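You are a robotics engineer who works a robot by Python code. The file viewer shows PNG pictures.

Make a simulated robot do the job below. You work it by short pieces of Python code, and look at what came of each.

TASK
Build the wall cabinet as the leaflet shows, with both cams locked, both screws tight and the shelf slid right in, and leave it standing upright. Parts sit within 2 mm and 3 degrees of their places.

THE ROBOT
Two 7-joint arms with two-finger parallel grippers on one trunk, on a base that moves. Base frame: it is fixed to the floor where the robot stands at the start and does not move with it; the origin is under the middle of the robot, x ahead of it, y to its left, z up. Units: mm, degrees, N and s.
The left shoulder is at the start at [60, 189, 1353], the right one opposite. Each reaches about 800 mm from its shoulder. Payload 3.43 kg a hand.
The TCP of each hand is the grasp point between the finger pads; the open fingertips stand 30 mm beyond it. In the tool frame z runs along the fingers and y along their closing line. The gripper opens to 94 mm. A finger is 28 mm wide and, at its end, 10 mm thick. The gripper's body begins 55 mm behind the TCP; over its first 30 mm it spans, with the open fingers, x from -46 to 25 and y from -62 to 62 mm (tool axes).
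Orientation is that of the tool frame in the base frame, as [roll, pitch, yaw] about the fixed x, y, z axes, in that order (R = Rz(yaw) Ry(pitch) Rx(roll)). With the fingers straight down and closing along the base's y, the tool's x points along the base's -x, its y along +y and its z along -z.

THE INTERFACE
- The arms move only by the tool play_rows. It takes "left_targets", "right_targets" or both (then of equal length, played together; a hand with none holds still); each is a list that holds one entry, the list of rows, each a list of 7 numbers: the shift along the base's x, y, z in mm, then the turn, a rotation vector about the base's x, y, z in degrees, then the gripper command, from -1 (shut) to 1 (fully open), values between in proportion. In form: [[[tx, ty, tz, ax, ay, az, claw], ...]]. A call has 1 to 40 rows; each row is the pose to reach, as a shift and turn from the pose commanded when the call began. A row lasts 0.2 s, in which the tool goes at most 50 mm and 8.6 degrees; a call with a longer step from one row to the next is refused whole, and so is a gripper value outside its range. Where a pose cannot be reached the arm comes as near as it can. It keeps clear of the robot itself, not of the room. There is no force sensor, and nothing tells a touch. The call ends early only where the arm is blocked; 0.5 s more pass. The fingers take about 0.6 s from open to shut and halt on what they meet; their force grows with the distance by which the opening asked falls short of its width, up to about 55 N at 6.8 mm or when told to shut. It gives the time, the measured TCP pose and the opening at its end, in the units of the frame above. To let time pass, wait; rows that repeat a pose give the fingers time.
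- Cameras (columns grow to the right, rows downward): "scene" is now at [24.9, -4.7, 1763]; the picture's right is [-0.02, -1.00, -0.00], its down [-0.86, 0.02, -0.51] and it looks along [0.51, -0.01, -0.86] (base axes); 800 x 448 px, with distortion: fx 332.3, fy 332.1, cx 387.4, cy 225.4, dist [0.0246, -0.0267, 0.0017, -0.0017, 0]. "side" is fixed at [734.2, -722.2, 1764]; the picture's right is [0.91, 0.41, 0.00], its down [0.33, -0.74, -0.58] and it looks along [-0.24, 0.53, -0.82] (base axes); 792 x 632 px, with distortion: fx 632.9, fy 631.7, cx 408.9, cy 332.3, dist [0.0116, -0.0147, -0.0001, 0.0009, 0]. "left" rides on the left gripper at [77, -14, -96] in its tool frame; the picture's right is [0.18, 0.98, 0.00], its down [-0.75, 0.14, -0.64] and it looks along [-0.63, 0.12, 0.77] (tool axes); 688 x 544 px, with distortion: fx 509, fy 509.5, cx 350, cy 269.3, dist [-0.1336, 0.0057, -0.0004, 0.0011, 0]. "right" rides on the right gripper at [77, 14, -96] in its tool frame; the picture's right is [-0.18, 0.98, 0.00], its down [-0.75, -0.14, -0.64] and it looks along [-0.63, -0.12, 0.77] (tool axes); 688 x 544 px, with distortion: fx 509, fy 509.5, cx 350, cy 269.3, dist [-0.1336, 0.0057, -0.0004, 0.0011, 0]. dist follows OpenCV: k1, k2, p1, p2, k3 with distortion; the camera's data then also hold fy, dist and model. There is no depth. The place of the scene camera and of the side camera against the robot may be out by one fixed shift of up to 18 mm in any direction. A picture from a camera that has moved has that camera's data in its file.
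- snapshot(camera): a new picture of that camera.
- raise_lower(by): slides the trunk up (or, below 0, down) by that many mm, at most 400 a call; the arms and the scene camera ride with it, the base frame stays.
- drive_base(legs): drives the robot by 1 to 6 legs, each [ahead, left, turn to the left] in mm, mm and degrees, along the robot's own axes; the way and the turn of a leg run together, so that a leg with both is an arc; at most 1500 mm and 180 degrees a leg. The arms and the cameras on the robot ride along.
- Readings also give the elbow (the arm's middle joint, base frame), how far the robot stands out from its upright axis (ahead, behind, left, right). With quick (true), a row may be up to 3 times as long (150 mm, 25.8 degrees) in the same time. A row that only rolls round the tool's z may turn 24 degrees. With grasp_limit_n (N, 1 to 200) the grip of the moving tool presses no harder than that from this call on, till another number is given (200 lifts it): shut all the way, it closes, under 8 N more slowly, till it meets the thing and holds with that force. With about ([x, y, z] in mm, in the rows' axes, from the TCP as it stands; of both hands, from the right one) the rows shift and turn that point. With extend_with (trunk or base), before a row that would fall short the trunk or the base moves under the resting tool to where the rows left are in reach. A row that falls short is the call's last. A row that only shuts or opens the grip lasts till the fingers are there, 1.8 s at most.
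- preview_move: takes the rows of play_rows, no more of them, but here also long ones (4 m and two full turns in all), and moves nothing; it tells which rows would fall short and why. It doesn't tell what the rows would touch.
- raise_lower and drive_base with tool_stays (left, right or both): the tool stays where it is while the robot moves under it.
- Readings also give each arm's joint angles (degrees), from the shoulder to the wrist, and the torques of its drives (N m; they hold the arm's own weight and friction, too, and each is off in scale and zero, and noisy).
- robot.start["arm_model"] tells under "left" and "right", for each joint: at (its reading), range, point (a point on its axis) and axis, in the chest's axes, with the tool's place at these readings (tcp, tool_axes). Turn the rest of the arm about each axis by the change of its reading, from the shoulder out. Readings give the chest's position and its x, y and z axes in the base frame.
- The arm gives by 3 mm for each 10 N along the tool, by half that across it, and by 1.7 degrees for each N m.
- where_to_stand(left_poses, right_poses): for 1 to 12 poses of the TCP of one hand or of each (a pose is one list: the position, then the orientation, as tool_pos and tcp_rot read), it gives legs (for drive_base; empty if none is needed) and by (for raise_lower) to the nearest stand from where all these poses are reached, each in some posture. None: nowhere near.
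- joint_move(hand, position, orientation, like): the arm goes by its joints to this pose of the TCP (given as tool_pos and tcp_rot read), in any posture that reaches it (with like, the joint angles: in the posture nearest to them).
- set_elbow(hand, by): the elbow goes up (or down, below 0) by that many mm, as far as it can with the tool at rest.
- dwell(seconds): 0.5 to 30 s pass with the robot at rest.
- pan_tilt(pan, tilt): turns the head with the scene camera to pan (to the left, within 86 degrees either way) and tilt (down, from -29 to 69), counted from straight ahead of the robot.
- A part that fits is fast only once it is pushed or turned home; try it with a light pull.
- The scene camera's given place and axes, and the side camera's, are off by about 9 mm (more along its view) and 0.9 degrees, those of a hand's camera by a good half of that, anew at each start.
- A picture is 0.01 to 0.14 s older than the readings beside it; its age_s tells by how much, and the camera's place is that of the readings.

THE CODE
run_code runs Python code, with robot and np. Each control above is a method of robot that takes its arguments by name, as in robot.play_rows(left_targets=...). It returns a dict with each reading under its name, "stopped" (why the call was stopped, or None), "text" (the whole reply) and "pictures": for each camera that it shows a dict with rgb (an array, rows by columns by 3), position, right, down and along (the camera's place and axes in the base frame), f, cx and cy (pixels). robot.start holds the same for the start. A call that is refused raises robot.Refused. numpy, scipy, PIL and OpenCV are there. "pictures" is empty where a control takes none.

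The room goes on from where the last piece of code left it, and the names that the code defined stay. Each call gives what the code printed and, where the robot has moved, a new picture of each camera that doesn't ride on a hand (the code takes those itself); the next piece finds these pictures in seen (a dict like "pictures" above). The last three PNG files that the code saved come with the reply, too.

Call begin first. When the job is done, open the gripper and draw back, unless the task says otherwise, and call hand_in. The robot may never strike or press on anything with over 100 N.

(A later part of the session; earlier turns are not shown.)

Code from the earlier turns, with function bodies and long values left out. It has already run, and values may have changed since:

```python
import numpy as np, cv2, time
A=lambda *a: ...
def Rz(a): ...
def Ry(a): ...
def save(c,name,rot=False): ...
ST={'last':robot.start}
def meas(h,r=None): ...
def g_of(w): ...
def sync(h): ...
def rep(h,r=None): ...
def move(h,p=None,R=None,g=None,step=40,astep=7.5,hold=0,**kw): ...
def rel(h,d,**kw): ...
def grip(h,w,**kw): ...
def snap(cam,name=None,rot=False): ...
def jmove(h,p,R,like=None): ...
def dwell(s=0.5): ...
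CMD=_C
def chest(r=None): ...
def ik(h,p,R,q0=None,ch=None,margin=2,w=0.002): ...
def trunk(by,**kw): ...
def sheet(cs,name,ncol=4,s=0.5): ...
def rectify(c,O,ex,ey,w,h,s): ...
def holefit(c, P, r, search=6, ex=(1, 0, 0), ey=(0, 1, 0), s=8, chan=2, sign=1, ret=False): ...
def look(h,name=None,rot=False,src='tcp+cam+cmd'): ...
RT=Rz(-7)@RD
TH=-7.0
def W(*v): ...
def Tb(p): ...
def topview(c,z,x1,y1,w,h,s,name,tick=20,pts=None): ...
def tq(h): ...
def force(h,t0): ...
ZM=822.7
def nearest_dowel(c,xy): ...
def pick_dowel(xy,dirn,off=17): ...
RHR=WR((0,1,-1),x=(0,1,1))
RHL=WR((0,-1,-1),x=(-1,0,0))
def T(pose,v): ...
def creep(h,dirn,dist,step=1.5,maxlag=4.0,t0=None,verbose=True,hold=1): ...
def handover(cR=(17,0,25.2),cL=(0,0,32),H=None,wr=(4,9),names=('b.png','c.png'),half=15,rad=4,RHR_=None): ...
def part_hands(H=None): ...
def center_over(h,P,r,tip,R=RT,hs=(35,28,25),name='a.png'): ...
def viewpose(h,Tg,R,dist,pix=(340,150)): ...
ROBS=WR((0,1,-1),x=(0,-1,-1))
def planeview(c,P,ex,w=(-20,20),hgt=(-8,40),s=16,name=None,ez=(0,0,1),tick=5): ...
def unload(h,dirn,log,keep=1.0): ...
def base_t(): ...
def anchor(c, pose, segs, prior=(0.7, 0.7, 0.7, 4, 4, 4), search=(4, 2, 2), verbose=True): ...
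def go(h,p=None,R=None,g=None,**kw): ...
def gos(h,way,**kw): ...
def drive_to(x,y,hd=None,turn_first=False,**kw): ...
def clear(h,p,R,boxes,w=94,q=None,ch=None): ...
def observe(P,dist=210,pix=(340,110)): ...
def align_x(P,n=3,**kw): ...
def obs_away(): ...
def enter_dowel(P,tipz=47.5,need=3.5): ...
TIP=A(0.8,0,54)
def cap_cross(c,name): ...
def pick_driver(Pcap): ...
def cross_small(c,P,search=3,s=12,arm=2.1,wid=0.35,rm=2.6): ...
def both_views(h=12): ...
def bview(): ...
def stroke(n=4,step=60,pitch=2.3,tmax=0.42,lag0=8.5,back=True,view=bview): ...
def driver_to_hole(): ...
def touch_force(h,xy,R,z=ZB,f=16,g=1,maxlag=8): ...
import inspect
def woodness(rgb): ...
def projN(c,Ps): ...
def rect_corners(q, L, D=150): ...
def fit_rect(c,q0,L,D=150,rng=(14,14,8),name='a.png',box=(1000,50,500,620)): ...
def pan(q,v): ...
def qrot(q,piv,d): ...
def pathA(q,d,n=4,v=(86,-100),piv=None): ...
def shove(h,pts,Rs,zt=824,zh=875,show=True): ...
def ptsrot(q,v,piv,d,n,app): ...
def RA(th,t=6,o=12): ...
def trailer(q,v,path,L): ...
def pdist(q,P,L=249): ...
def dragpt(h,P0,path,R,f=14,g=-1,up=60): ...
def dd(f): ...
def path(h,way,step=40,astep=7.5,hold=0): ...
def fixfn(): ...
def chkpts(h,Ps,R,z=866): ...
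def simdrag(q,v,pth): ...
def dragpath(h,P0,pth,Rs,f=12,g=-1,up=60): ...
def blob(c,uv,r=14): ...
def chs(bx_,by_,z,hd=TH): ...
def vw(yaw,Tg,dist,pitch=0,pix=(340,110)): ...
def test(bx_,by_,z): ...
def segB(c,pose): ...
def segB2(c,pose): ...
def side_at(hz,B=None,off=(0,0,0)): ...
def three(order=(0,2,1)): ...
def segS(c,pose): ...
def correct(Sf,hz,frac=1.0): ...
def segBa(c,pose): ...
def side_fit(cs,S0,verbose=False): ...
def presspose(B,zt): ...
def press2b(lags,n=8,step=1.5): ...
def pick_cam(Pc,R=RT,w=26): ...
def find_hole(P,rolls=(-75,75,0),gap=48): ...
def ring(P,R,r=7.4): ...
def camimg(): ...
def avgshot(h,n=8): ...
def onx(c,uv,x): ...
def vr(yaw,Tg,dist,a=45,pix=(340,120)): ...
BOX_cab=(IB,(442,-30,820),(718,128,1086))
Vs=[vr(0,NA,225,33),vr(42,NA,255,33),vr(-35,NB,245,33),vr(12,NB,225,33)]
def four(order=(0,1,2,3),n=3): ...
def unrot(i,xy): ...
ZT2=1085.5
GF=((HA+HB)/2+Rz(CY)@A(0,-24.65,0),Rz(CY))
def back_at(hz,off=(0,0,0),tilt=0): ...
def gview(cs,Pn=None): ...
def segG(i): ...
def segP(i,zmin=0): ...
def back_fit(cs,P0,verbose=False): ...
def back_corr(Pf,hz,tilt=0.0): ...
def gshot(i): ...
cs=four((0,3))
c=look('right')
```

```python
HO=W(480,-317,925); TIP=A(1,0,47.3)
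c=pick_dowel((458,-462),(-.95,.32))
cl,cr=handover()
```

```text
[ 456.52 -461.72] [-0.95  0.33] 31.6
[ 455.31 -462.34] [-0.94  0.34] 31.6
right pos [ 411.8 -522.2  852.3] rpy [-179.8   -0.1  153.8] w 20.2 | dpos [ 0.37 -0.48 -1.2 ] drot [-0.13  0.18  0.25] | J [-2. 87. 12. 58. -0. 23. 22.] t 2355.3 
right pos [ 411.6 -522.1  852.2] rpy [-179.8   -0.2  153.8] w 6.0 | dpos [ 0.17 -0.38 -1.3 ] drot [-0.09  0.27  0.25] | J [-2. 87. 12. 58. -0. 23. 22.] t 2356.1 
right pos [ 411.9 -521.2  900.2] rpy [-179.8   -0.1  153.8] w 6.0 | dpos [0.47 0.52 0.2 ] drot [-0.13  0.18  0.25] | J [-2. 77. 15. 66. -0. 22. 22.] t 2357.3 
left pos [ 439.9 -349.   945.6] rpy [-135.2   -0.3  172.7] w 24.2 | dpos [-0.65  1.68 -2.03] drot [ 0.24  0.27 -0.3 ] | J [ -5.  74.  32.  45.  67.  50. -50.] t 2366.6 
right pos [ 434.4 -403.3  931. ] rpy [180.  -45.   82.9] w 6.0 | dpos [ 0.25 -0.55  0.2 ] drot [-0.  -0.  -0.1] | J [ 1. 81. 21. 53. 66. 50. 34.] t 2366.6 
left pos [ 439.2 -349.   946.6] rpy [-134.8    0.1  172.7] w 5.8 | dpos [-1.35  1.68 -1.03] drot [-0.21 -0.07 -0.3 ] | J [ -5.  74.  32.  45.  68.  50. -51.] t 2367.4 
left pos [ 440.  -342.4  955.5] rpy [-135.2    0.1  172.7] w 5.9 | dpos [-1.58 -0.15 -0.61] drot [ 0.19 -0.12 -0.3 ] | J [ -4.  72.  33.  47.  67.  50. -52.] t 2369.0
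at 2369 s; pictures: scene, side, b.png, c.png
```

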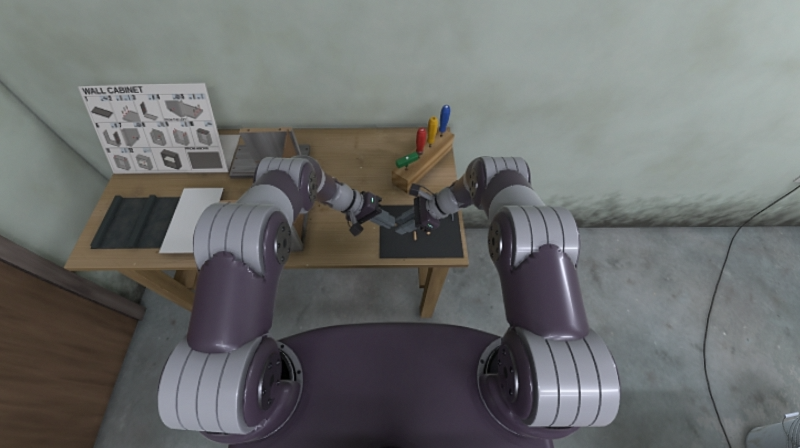

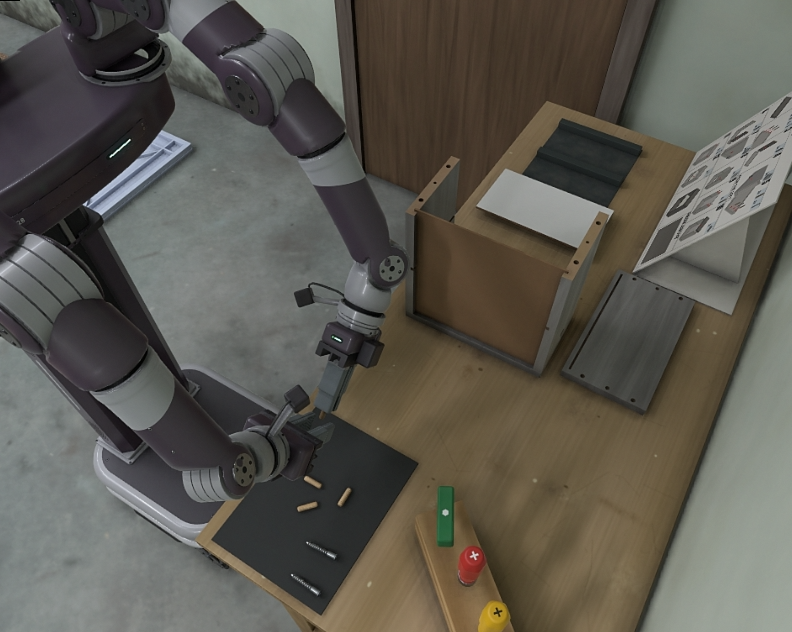

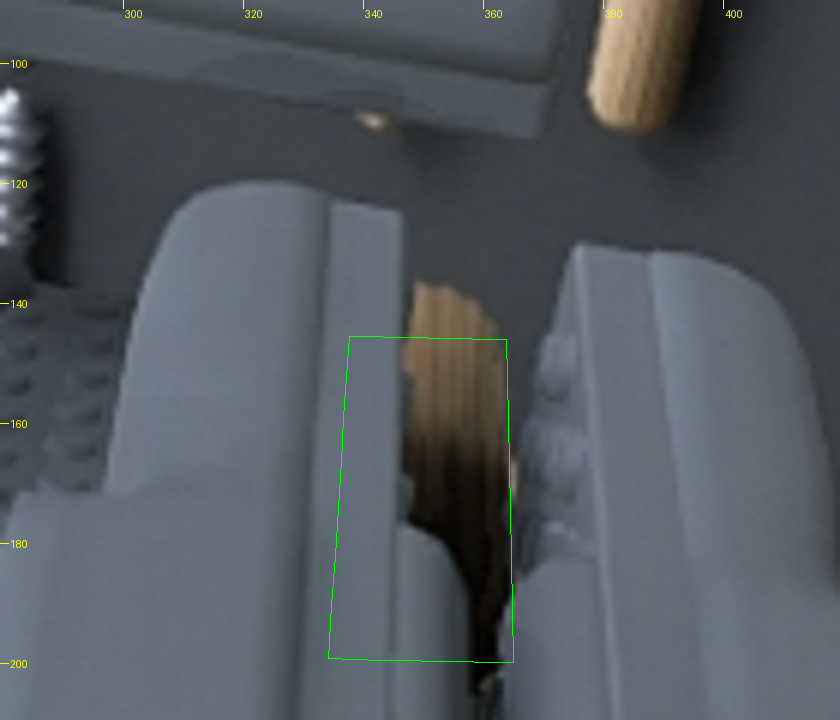

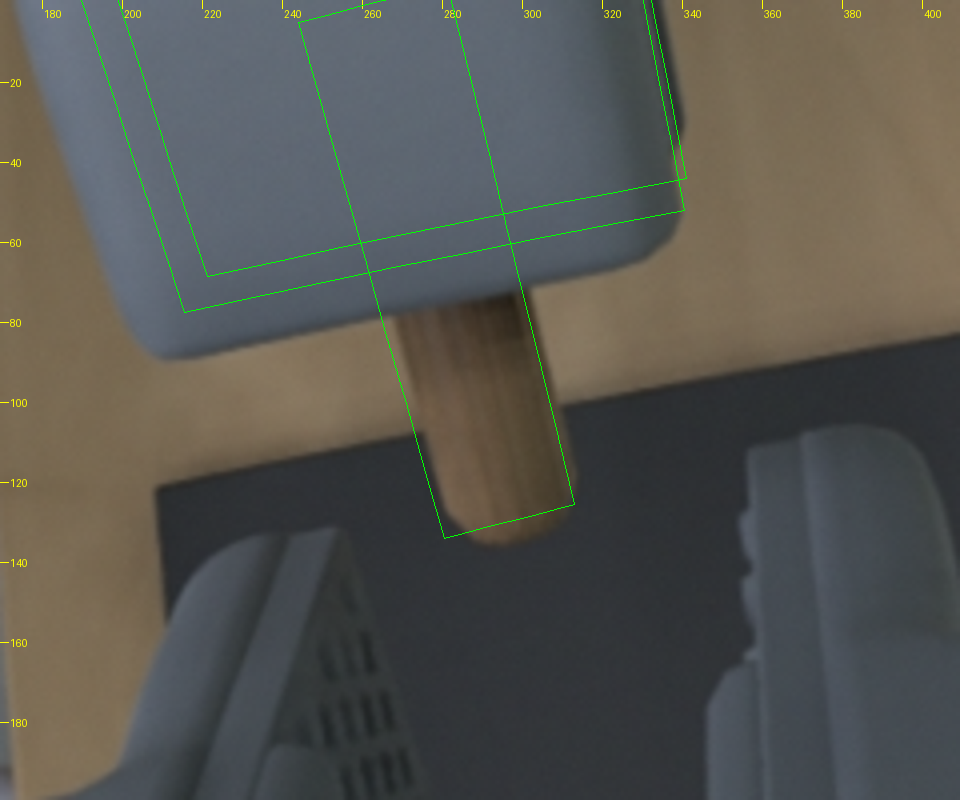

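```python
def to_insert(bx_=0,by_=-130):
    part_hands(); CMD['left'][2]=-1
    go('left',W(420,-140,1150),RT,quiet=True); go('right',W(400,-480,1100),RT,g=g_of(70),quiet=True)
    trunk(1400-chest()[0][2]); dwell(0.5); sync('left'); sync('right'); CMD['left'][2]=-1
    drive_to(bx_,by_,TH); CMD['left'][2]=-1
CABH={'nb':W(455.35,7.9,ZT2),'nf':W(453.75,97.9,ZT2),'fb':W(709.15,12.45,ZT2),'ff':W(707.55,102.45,ZT2)}
to_insert()
P=CABH['nb']; d,f=center_over('left',P,3.9,TIP); Ph=f['P']
p_=viewpose('right',Ph+A(0,0,5),ROBS,210,(340,110)); print(Tb(p_),ik('right',p_,ROBS,q0=A(0,40,30,90,60,45,-140.)),clear('right',p_,ROBS,[BOX_cab],w=70))
```

```text
chest [-69.6, -291.2, 1400.6] None []
base [-18.1, -126.2, -7.1] chest [-13.8, -125.6, 1401.1] None []
base(table) (array([  -2.56, -127.66]), -7.1) L [ 453.48   30.39 1199.9 ] R [ 435.9  -309.79 1150.2 ]
hole [ 451.45  -47.68 1085.5 ] r 3.91 rms 0.04 tip [ 452.27  -47.89 1120.33] d [ -0.82   0.21 -34.83]
hole [ 451.65  -47.33 1085.5 ] r 3.9 rms 0.03 tip [ 452.14  -47.65 1113.26] d [ -0.49   0.32 -27.76]
hole [ 450.95  -47.05 1085.5 ] r 3.89 rms 0.02 tip [ 451.65  -46.57 1110.59] d [ -0.69  -0.48 -25.09]
[ 455.2   -78.21 1154.26] (array([ -12.89,   41.05,   31.89,   83.47,   78.83,   44.69, -146.38]), 6.665089082022755e-05) [53]
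at 2389 s; pictures: scene, side, a.png
```

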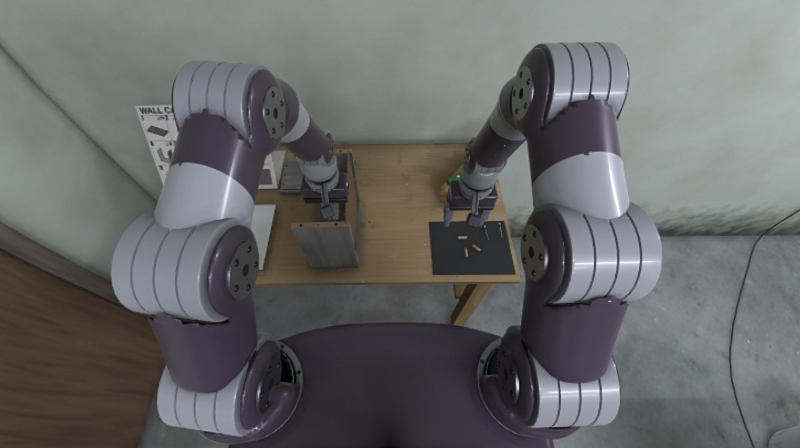

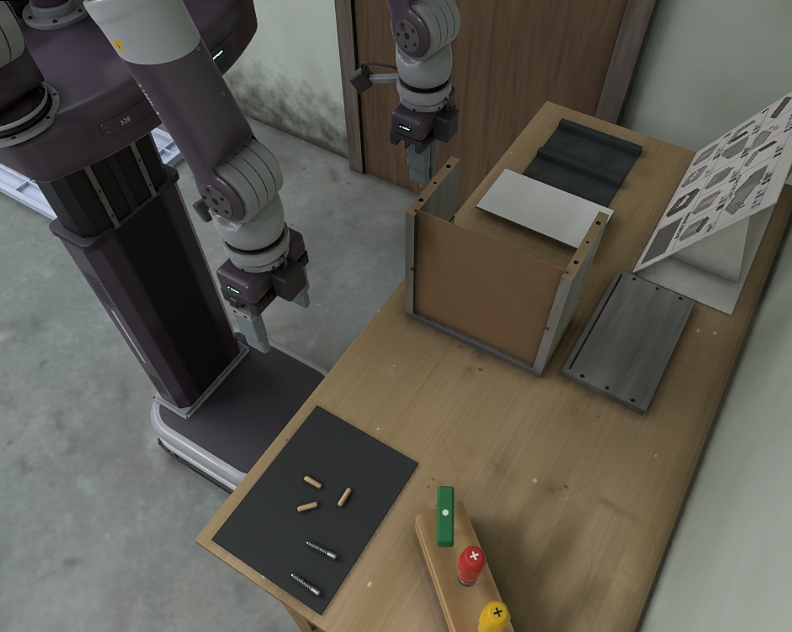

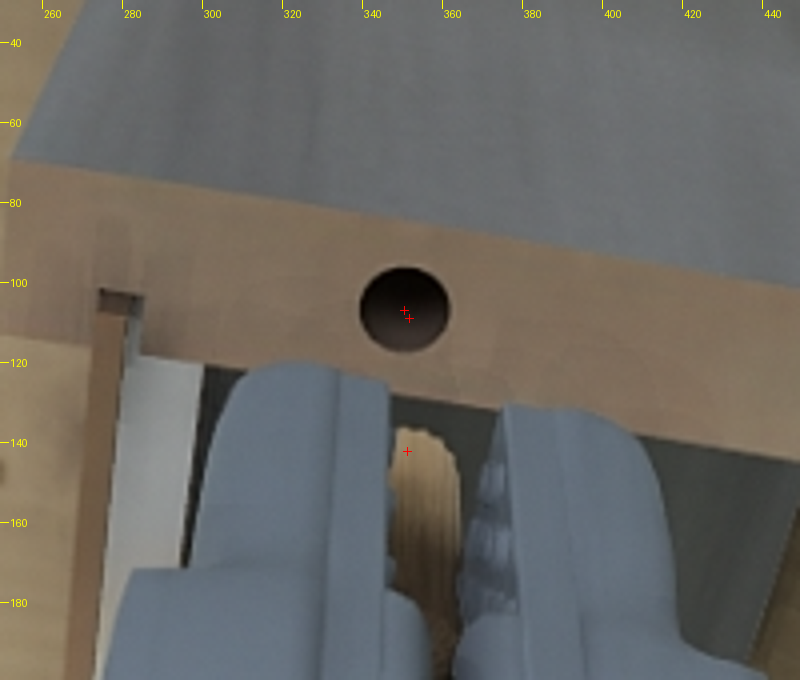

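```python
rel('left',(d[0]*0.7,d[1]*0.7,d[2]+3.5),step=8,hold=3,quiet=True)
observe(Ph); x0,tilt=align_x(Ph,rh=3.9)
print(x0,tilt)
good=enter_dowel(Ph); print(good)
```

```text
hole(obs) [ 455.32    5.39 1085.5 ] rod x off 0.6 tilt -2.9 at h 11.0
hole(obs) [ 455.32    5.37 1085.5 ] rod x off -0.5 tilt 2.3 at h 11.0
hole(obs) [ 455.32    5.43 1085.5 ] rod x off -0.5 tilt 2.9 at h 11.0
-0.8850000000000184 2.862405226111766
depth 7.8 (13.0, np.float64(2.1442058253112464))
True
at 2405 s; pictures: scene, side, b.png
```

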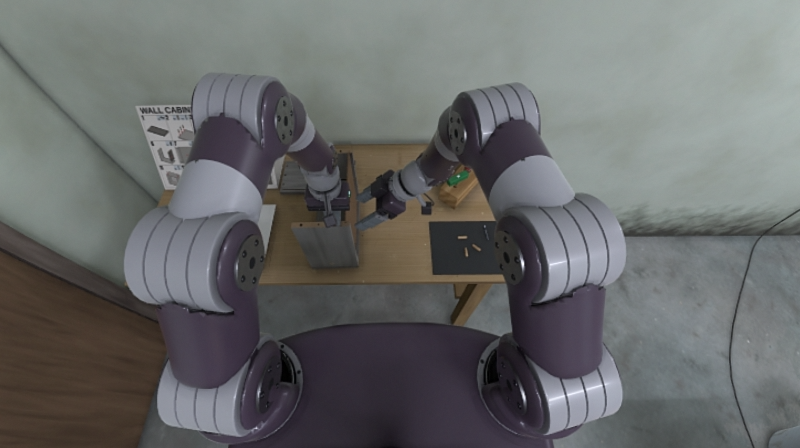

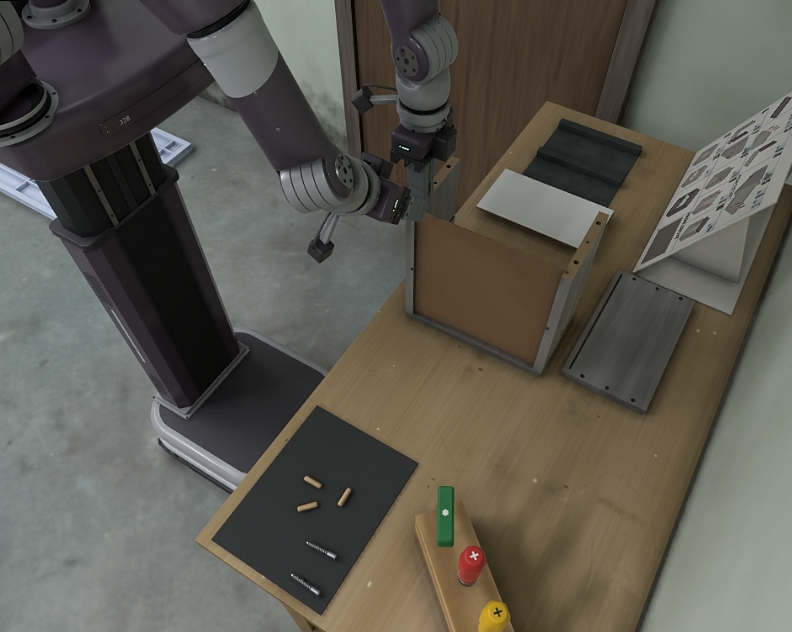

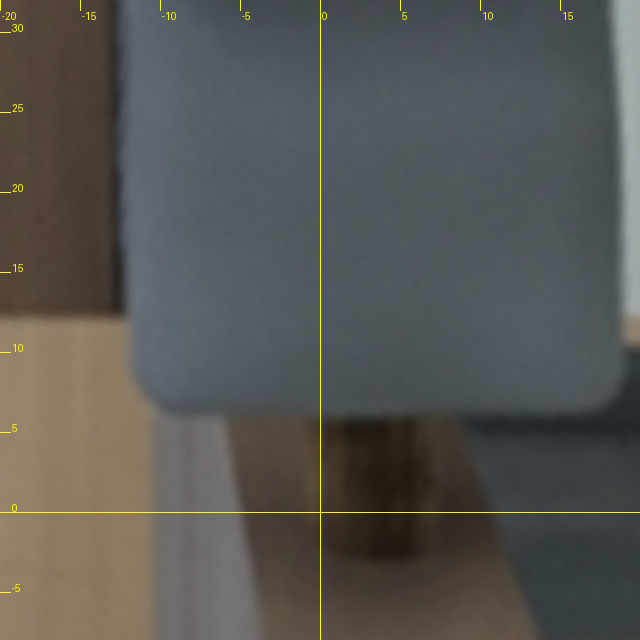

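```python
def finish_dowel2(P,tipz=47.3,L=30):
    log=creep('left',(0,0,-1),7.5,step=1.5,maxlag=6.0,verbose=False); pm=meas('left')[0]; print('pushed',log[-1],pm)
    ztop=pm[2]-tipz+L
    unload('left',(0,0,-1),log); grip('left',18,quiet=True)
    pc=CMD['left'][0].copy(); move('left',A(pc[0],pc[1],ztop+30+12),step=10,quiet=True)
    move('left',(pc[0],pc[1],ztop+30+12),g=-1,hold=4,quiet=True); move('left',(pc[0],pc[1],ztop+30+3),step=5,hold=1,quiet=True)
    log=creep('left',(0,0,-1),30,step=2.2,maxlag=12.3,verbose=False); zs=meas('left')[0][2]-30
    print('press',[(round(a_,1),round(float(b_),1)) for a_,b_ in log],'proud %.1f'%(zs-P[2]))
    unload('left',(0,0,-1),log); move('left',(pc[0],pc[1],zs+30+25),step=10,hold=2,quiet=True)
    c=look('right'); f=holefit(c,P+W(0,-2,0),3.9,search=3); planeview(c,P,W(1,0,0),(-20,20),(-8,32),12,'c.png')
finish_dowel2(Ph)
```

```text
pushed (6.0, np.float64(6.17122282291416)) [ 452.9  -47.4 1124.6]
press [(2.1, -0.1), (4.3, 0.2), (6.4, 2.1), (8.6, 4.2), (10.7, 5.9), (12.9, 6.6), (15.0, 7.8), (17.1, 8.9), (19.3, 9.8), (21.4, 11.0), (23.6, 12.6)] proud 14.0
at 2420 s; pictures: scene, side, c.png
```

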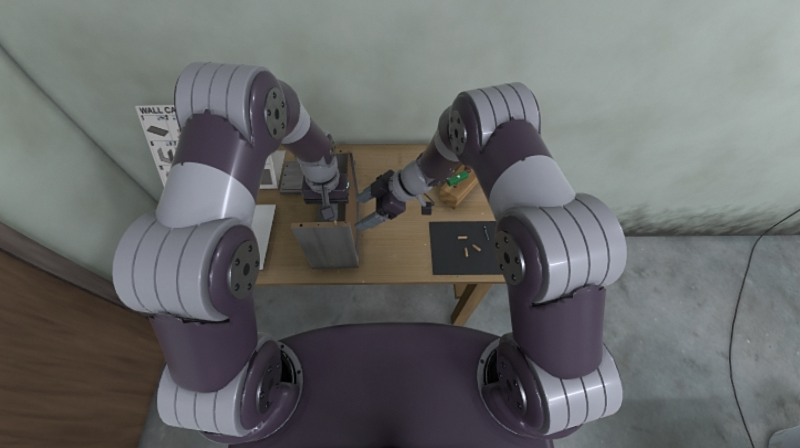

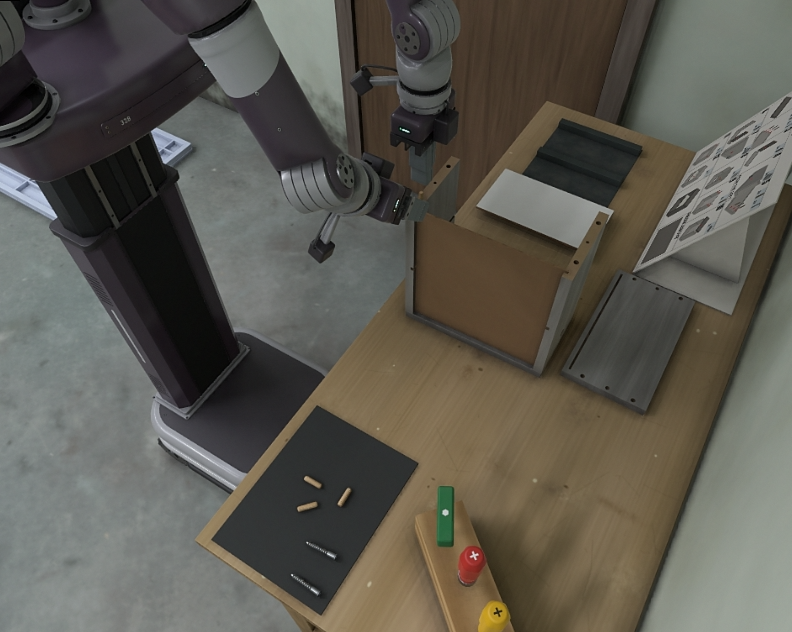

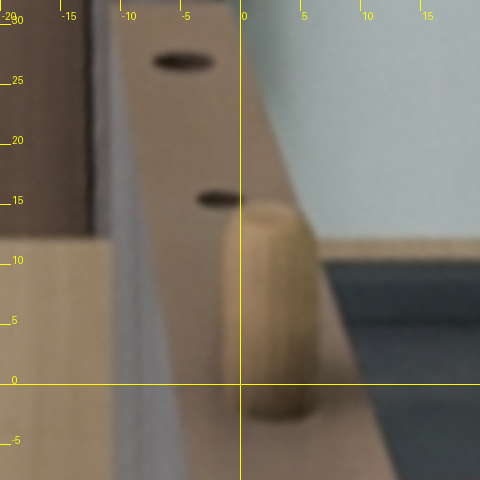

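```python
def press_home(P,maxlag=14.2):
    pc=CMD['left'][0].copy(); move('left',(pc[0],pc[1],P[2]+15+30+3),step=8,hold=2,quiet=True); t0=tq('left'); l0=meas('left')[0][2]-CMD['left'][0][2]
    move('left',(pc[0],pc[1],P[2]+15+30-7),step=3,hold=1,quiet=True); out=[]
    for i in range(14):
        lag=meas('left')[0][2]-CMD['left'][0][2]; out.append((round(meas('left')[0][2]-30-P[2],1),round(lag,1),round(force('left',t0)[2])))
        if lag>maxlag-0.5: break
        rel('left',(0,0,-min(1.2,maxlag-lag)),hold=1,quiet=True)
    print('l0',round(l0,1),out)
    move('left',(pc[0],pc[1],P[2]+15+30),step=5,quiet=True); move('left',pc,step=10,hold=2,quiet=True)
    c=look('right'); planeview(c,P,W(1,0,0),(-20,20),(-8,32),12,'c.png')
press_home(Ph)
```

```text
l0 -0.4 [(np.float64(14.8), np.float64(6.8), 23), (np.float64(14.8), np.float64(8.0), 28), (np.float64(14.8), np.float64(9.2), 28), (np.float64(14.7), np.float64(10.3), 33), (np.float64(14.7), np.float64(11.5), 35), (np.float64(14.7), np.float64(12.7), 41), (np.float64(14.7), np.float64(13.9), 42)]
at 2427 s; pictures: scene, side, c.png
```

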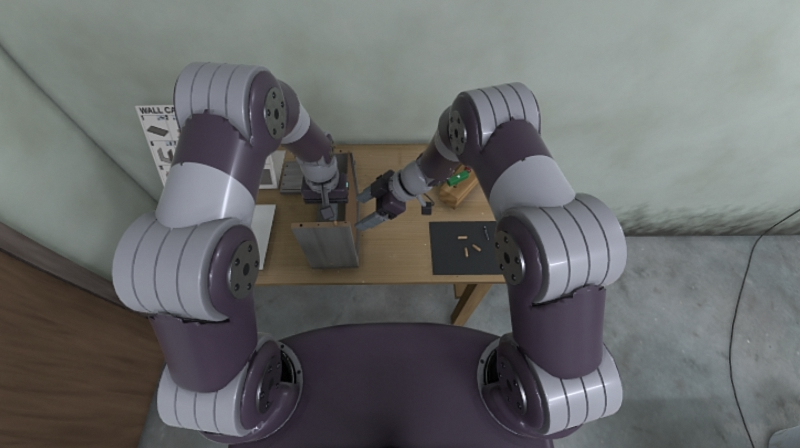

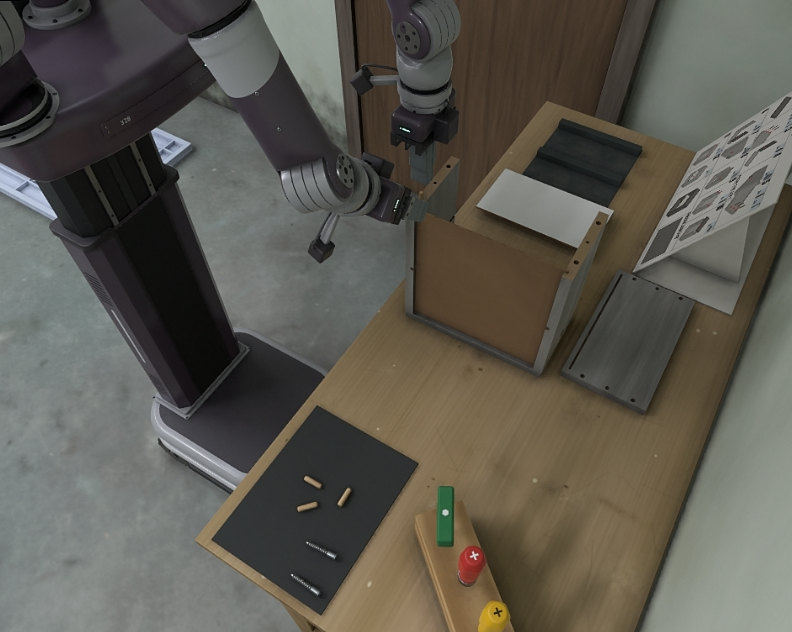

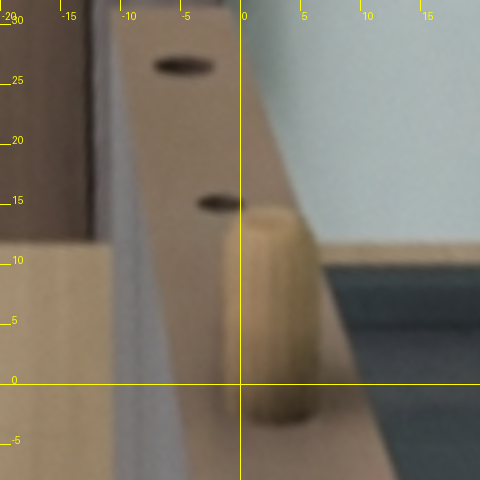

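```python
def press45(P,xy,top=15,maxlag=13.0,view=True):
    R=RHL; base=A(xy[0],xy[1],P[2]+top)+W(0,13.5,27.3); dn=W(0,-1/3,-1)
    gos('left',[(base+A(0,0,45),RT,-1),(base+A(0,0,25),R,-1)],astep=6,quiet=True)
    move('left',base+A(0,0,4),R,step=8,hold=3,quiet=True); rep('left'); t0=tq('left'); e0=meas('left')[0]-CMD['left'][0]; out=[]; lag=0; touched=False
    for i in range(24):
        st=min(1.8,maxlag-lag); rel('left',dn*st if lag>1.5 else A(0,0,-st),hold=1,quiet=True)
        e=meas('left')[0]-CMD['left'][0]; lag=e[2]; F=Tb(force('left',t0)); out.append((round(float(meas('left')[0][2]-27.3-P[2]),1),round(float(lag),1),int(F[1]),int(F[2])))
        if lag>maxlag-0.5: break
    print(out)
    m=meas('left')[0]; move('left',m,step=5,quiet=True); move('left',base+A(0,0,25),step=10,hold=1,quiet=True)
    go('left',base+A(0,0,45),RT,astep=6,quiet=True)
    if view: c=look('right'); planeview(c,P,W(1,0,0),(-20,20),(-8,32),12,'c.png')
xy=meas('left')[0][:2]; print(xy,Ph)
go('right',CMD['right'][0]+W(0,-20,8),quiet=True)
press45(Ph,(Ph[0],Ph[1]))
```

```text
[453.5 -46.2] [ 450.95  -47.05 1085.5 ]
left pos [ 452.1  -33.1 1133.2] rpy [-135.1    0.   173. ] w 0.0 | dpos [-0.5   0.55  1.4 ] drot [ 0.1  -0.01 -0.  ] | J [ 15.  43.  38.  76.  57.  54. -63.] t 2432.0 
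[(17.1, -0.1, 0, 0), (16.3, 0.9, 0, 0), (14.6, 1.0, 0, 0), (14.1, 2.3, -1, 7), (15.3, 5.3, 0, 11), (15.3, 7.1, 1, 18), (15.2, 8.8, 0, 24), (15.2, 10.6, 2, 27), (15.1, 12.3, 4, 37), (14.8, 12.7, 6, 38)]
at 2442 s; pictures: scene, side, c.png
```

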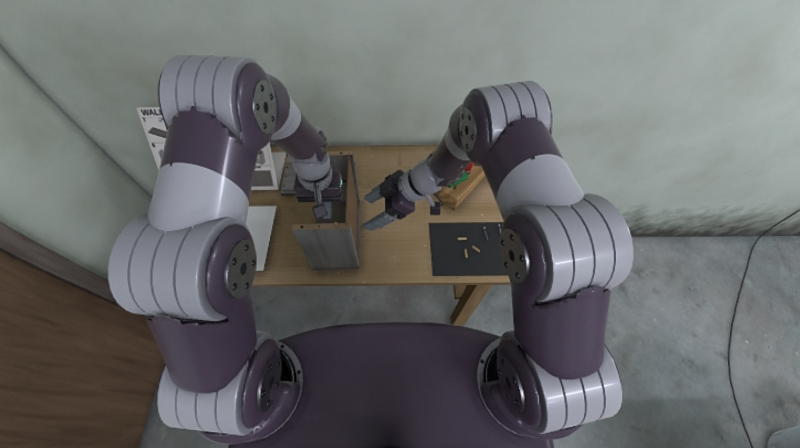

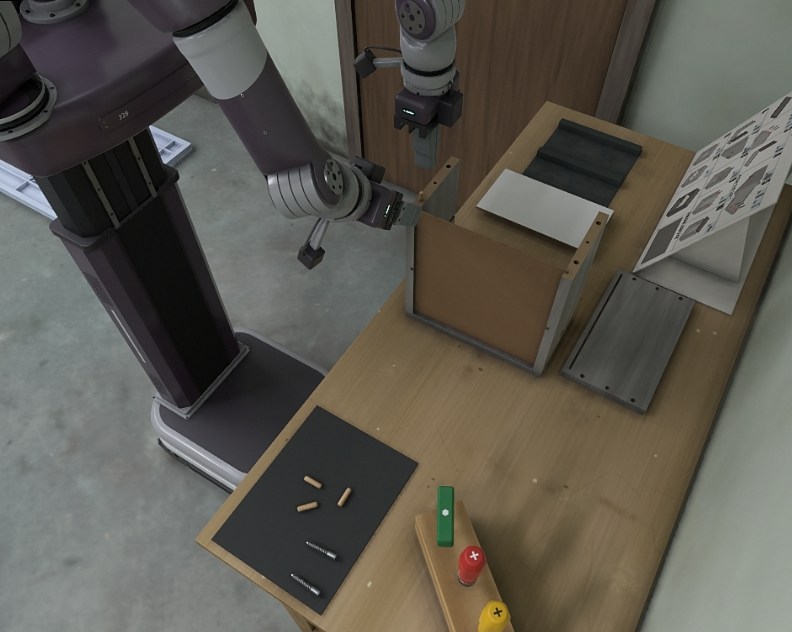

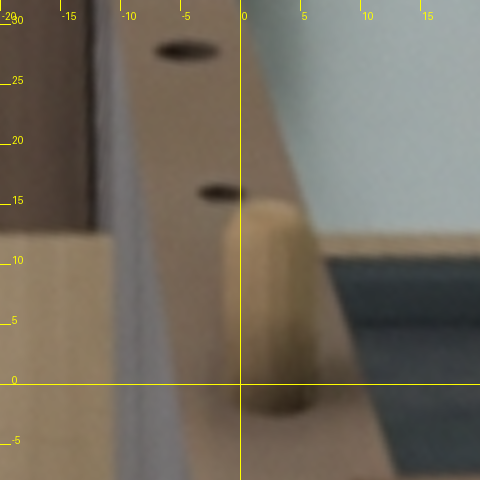

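```python
def holelook(h,P,angs,dist=150,az=0):
    out=[]
    for a in angs:   # a = view angle from the vertical, looking along table +x
        R=Rz(az)@Rz(TH)@Ry(19.5-a)@Rz(-TH)@RT
        p=viewpose(h,P,R,dist,(345,95)); go(h,p,R,g=1,hold=4,quiet=True); c=avgshot(h,5)
        f=holefit(c,P,3.9,search=4); v=Tb(f['P']-c['position']); print('view angle',np.degrees(np.arctan2(v[0],-v[2])).round(1),np.degrees(np.arctan2(v[1],-v[2])).round(1),'tcp',Tb(p).round())
        im=rectify(c,f['P']+W(7,7,0),W(0,-1,0),W(-1,0,0),14,14,28).astype(float); out.append((np.clip(im/110,0,1)**0.6*255).astype(np.uint8))
    return out
go('right',CMD['right'][0]+W(0,-90,20),quiet=True)
go('left',W(450,98,1190),RT,g=1,quiet=True)
vs=holelook('left',CABH['nf'],(16,10,5),dist=175); sheet(vs,'a.png',3,1.0)
go('left',W(450,98,1200),RT,quiet=True)
```

```text
view angle 17.5 3.4 tcp [ 465.  101. 1153.]
view angle 11.7 3.4 tcp [ 472.  101. 1152.]
view angle 6.9 3.2 tcp [ 478.  101. 1150.]
at 2449 s; pictures: scene, side, a.png
```

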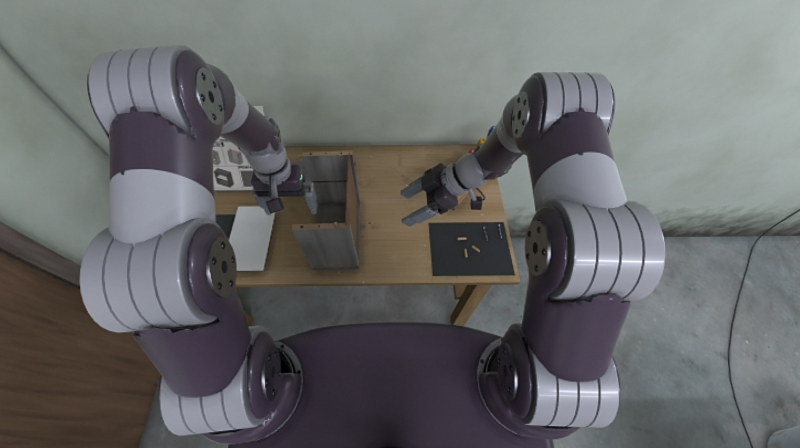

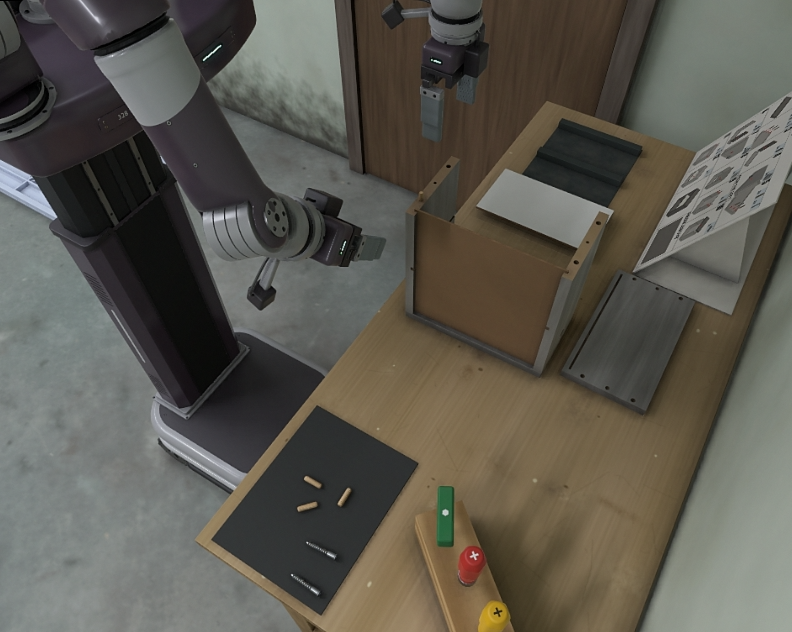

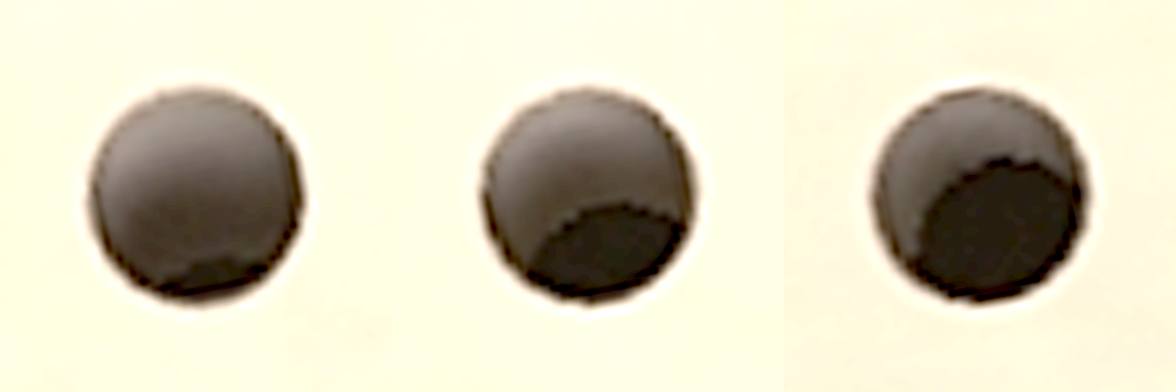

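```python
import inspect
for h_ in ('left','right'):
    print(h_, Tb(CMD[h_][0]), CMD[h_][2], np.round(CMD[h_][1],2).tolist())
print(base_t(), chest())
c_=snap('side','a.png'); c2_=snap('scene','b.png')
import dis
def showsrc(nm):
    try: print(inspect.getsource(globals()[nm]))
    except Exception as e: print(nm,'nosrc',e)
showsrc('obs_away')
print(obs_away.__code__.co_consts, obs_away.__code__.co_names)
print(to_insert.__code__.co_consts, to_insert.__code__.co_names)
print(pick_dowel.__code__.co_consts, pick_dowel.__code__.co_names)
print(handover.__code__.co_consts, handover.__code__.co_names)
```

```text
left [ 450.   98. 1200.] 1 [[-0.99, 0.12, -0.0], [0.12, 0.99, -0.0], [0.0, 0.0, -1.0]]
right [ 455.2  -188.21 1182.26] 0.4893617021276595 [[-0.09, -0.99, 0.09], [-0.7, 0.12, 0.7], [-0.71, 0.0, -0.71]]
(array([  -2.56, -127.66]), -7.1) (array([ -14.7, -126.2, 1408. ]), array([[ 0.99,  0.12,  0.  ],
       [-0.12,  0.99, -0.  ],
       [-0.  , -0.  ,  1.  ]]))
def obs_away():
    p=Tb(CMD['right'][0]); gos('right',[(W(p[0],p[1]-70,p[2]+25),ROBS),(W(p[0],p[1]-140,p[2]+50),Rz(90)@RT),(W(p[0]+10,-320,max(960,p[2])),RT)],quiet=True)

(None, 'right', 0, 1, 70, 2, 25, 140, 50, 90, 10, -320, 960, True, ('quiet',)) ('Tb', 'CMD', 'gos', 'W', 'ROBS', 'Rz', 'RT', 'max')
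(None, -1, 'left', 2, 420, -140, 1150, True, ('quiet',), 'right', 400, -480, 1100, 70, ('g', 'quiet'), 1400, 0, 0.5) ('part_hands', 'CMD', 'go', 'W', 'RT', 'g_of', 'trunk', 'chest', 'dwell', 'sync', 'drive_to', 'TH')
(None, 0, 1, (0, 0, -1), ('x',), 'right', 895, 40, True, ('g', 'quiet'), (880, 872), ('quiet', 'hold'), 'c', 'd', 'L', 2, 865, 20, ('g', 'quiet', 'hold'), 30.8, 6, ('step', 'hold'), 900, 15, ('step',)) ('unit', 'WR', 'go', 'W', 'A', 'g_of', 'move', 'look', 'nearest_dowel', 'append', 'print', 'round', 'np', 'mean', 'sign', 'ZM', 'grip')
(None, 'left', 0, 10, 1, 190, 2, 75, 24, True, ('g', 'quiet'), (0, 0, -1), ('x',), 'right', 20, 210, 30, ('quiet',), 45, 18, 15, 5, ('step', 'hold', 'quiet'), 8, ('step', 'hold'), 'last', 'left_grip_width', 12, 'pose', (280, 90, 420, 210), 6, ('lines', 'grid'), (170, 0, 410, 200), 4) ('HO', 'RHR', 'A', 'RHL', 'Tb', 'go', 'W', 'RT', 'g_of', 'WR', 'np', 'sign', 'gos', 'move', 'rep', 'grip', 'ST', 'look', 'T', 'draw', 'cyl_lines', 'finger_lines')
at 2449 s; pictures: a.png, b.png
```

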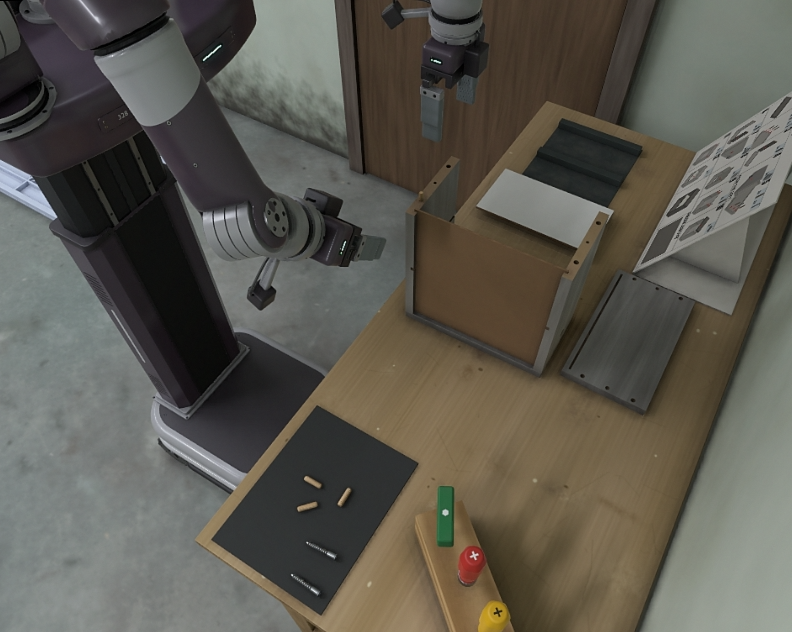

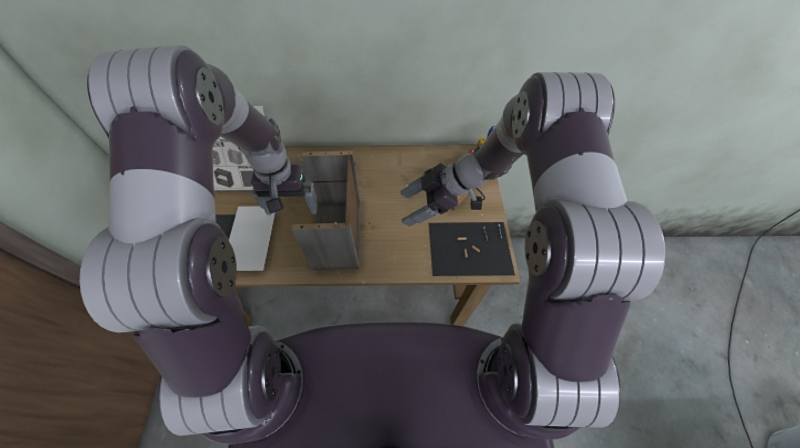

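```python
gos('right',[(W(455,-258,1190),ROBS),(W(455,-330,1190),Rz(90)@RT),(W(450,-450,1120),RT)],quiet=True)
go('left',W(430,-130,1200),RT,quiet=True)
def to_pick():
    drive_to(-40,-300,TH)
    trunk(1345-chest()[0][2]); dwell(0.5); sync('left'); sync('right')
    print(Tb(CMD['left'][0]),Tb(CMD['right'][0]))
to_pick()
c_=snap('side','a.png')
print(HO, Tb(HO), TIP)
```

```text
base [-72.6, -292.1, -6.7] chest [-72.5, -294.5, 1415.6] None []
base(table) (array([ -36.37, -298.66]), -6.7) L [ 393.68 -299.86 1201.5 ] R [ 413.49 -621.24 1118.7 ]
chest [-73.4, -293.3, 1344.7] None []
[ 393.79 -299.94 1130.8 ] [ 413.59 -620.42 1047.7 ]
[ 437.79 -373.13  925.  ] [ 480. -317.  925.] [ 1.   0.  47.3]
at 2461 s; pictures: scene, side, a.png
```

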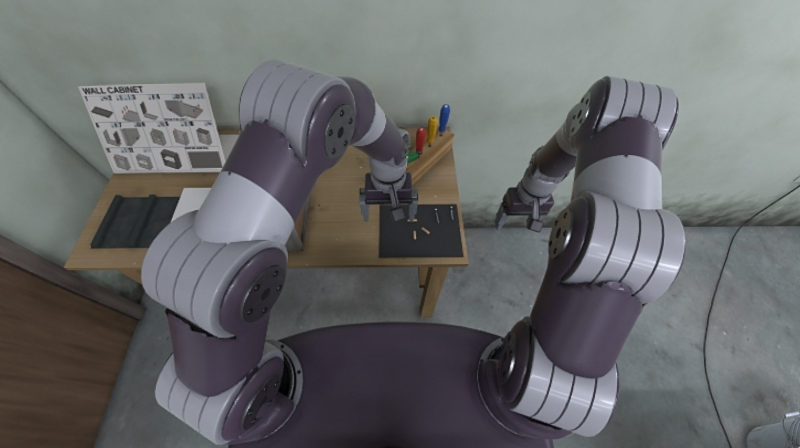

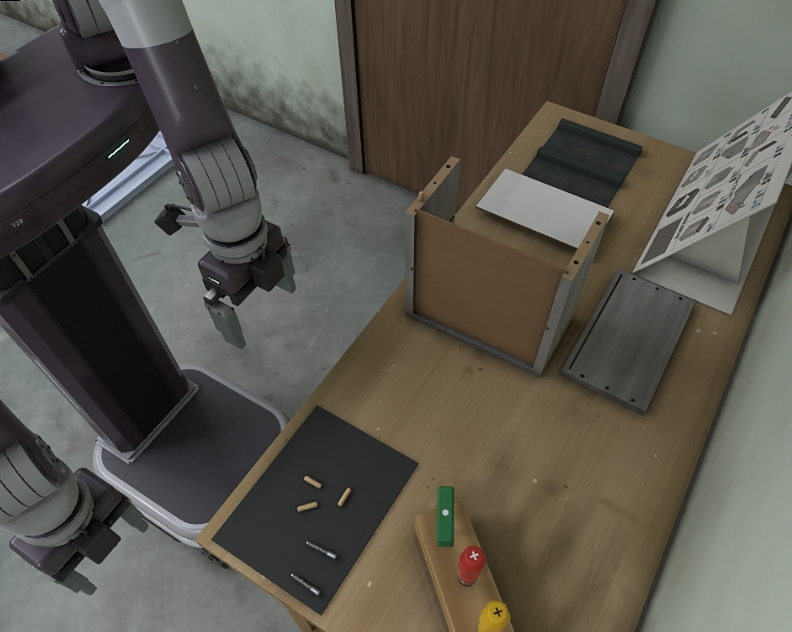

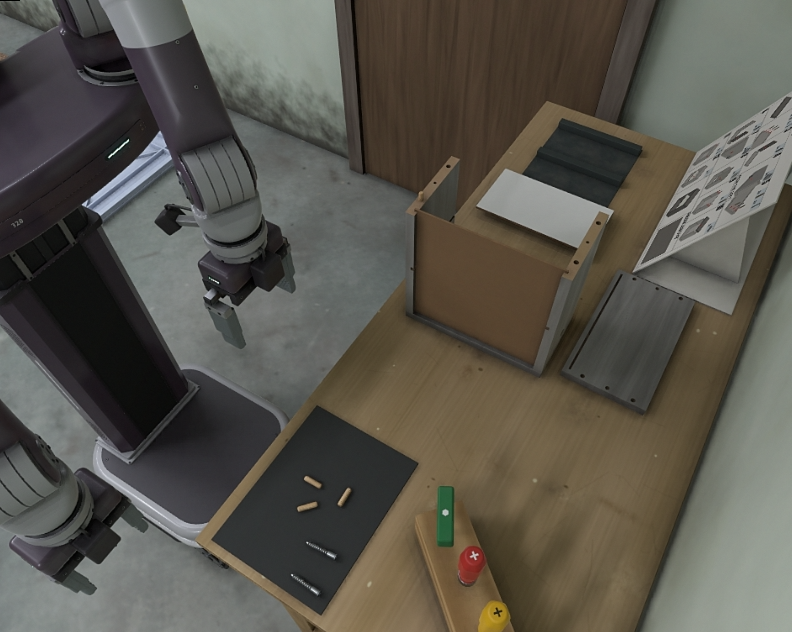

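```python
go('left',W(430,-140,1150),RT,quiet=True)
go('right',W(470,-450,980),RT,quiet=True)
c=pick_dowel((512.5,-417),(.67,.74)); save(c,'a.png'); print(ST['last']['right_grip_width'], ST['last']['right_joint angles'])
```

```text
[ 510.94 -416.75] [-0.66 -0.75] 31.3
[ 510.12 -416.95] [-0.66 -0.75] 31.5
right pos [ 442.  -486.6  853.9] rpy [179.9   0.3  41.1] w 20.2 | dpos [-1.17  0.6   0.4 ] drot [-0.27  0.16 -0.29] | J [ -7.  90.  14.  42.  -0.  33. 139.] t 2472.3 
right pos [ 442.2 -486.4  853.9] rpy [179.9   0.3  41.1] w 5.9 | dpos [-0.97  0.8   0.4 ] drot [-0.27  0.16 -0.29] | J [ -7.  91.  14.  42.  -0.  33. 139.] t 2473.1 
right pos [ 442.1 -487.4  900.6] rpy [179.9   0.3  41.1] w 5.9 | dpos [-1.07 -0.2   0.6 ] drot [-0.27  0.16 -0.29] | J [ -7.  79.  18.  51.  -0.  31. 140.] t 2474.3 
5.9 [-6.9, 79.0, 18.5, 51.4, -0.5, 31.2, 139.5]
at 2474 s; pictures: scene, side, a.png
```

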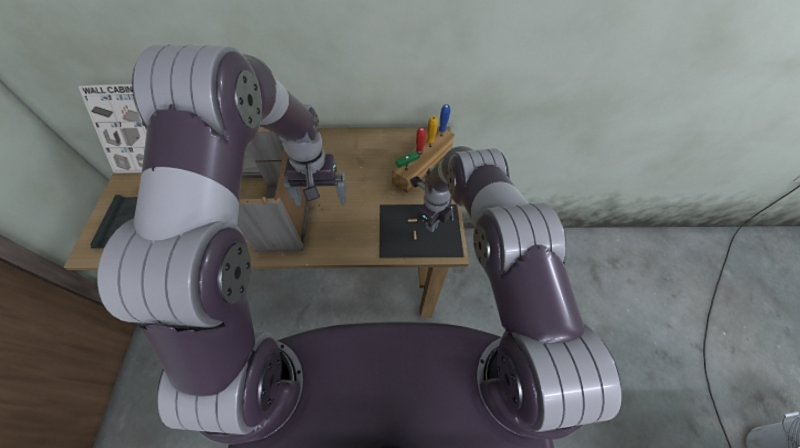

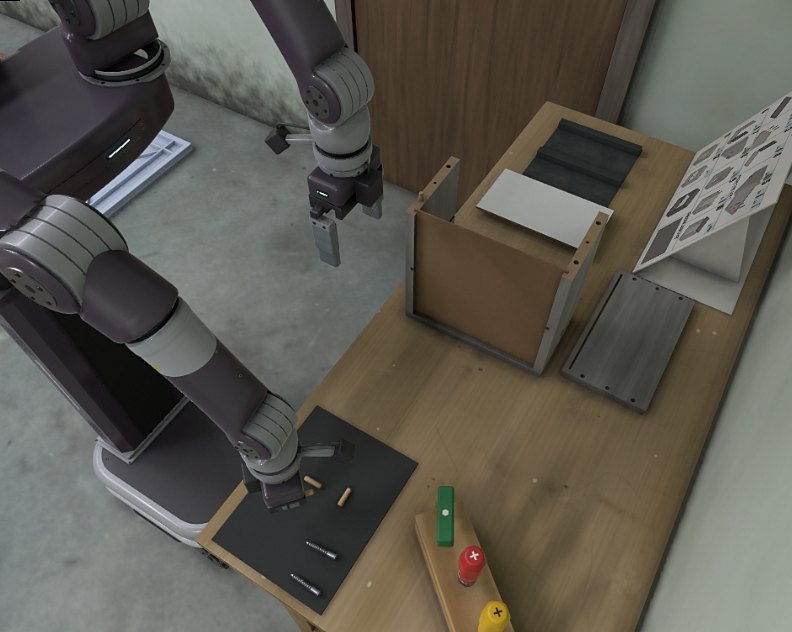

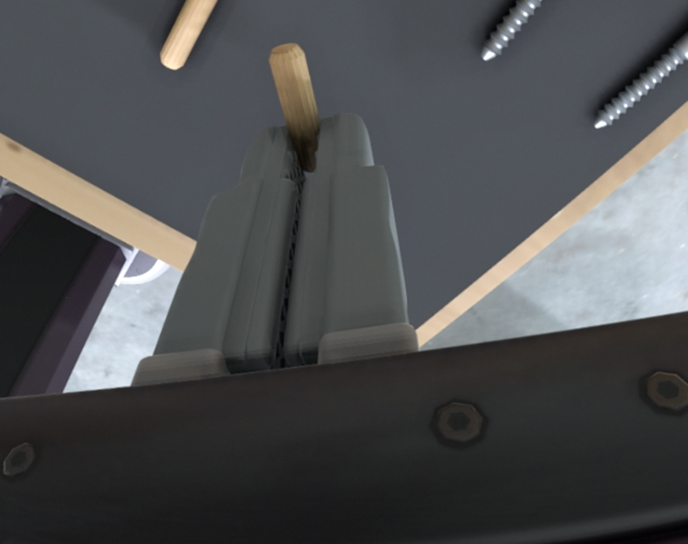

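```python
cl,cr=handover()
```

```text
left pos [ 441.2 -350.   946.5] rpy [-135.1    0.2  173.1] w 24.0 | dpos [ 0.65  0.68 -1.13] drot [ 0.08 -0.21  0.1 ] | J [ -5.  74.  30.  47.  68.  49. -51.] t 2483.5 
right pos [ 433.7 -403.3  931.2] rpy [-179.8  -44.9   82.5] w 5.9 | dpos [-0.45 -0.55  0.4 ] drot [-0.08  0.15 -0.36] | J [ 1. 78. 28. 46. 65. 51. 37.] t 2483.5 
left pos [ 440.1 -350.8  946.8] rpy [-134.9    0.1  173.2] w 6.0 | dpos [-0.45 -0.12 -0.83] drot [-0.11 -0.09  0.2 ] | J [ -5.  74.  30.  47.  68.  49. -51.] t 2484.7 
left pos [ 442.5 -342.3  955.1] rpy [-135.1    0.2  173. ] w 6.0 | dpos [ 0.92 -0.05 -1.01] drot [ 0.07 -0.21  0.  ] | J [ -4.  72.  31.  48.  68.  50. -52.] t 2486.3
at 2486 s; pictures: scene, side, b.png, c.png
```

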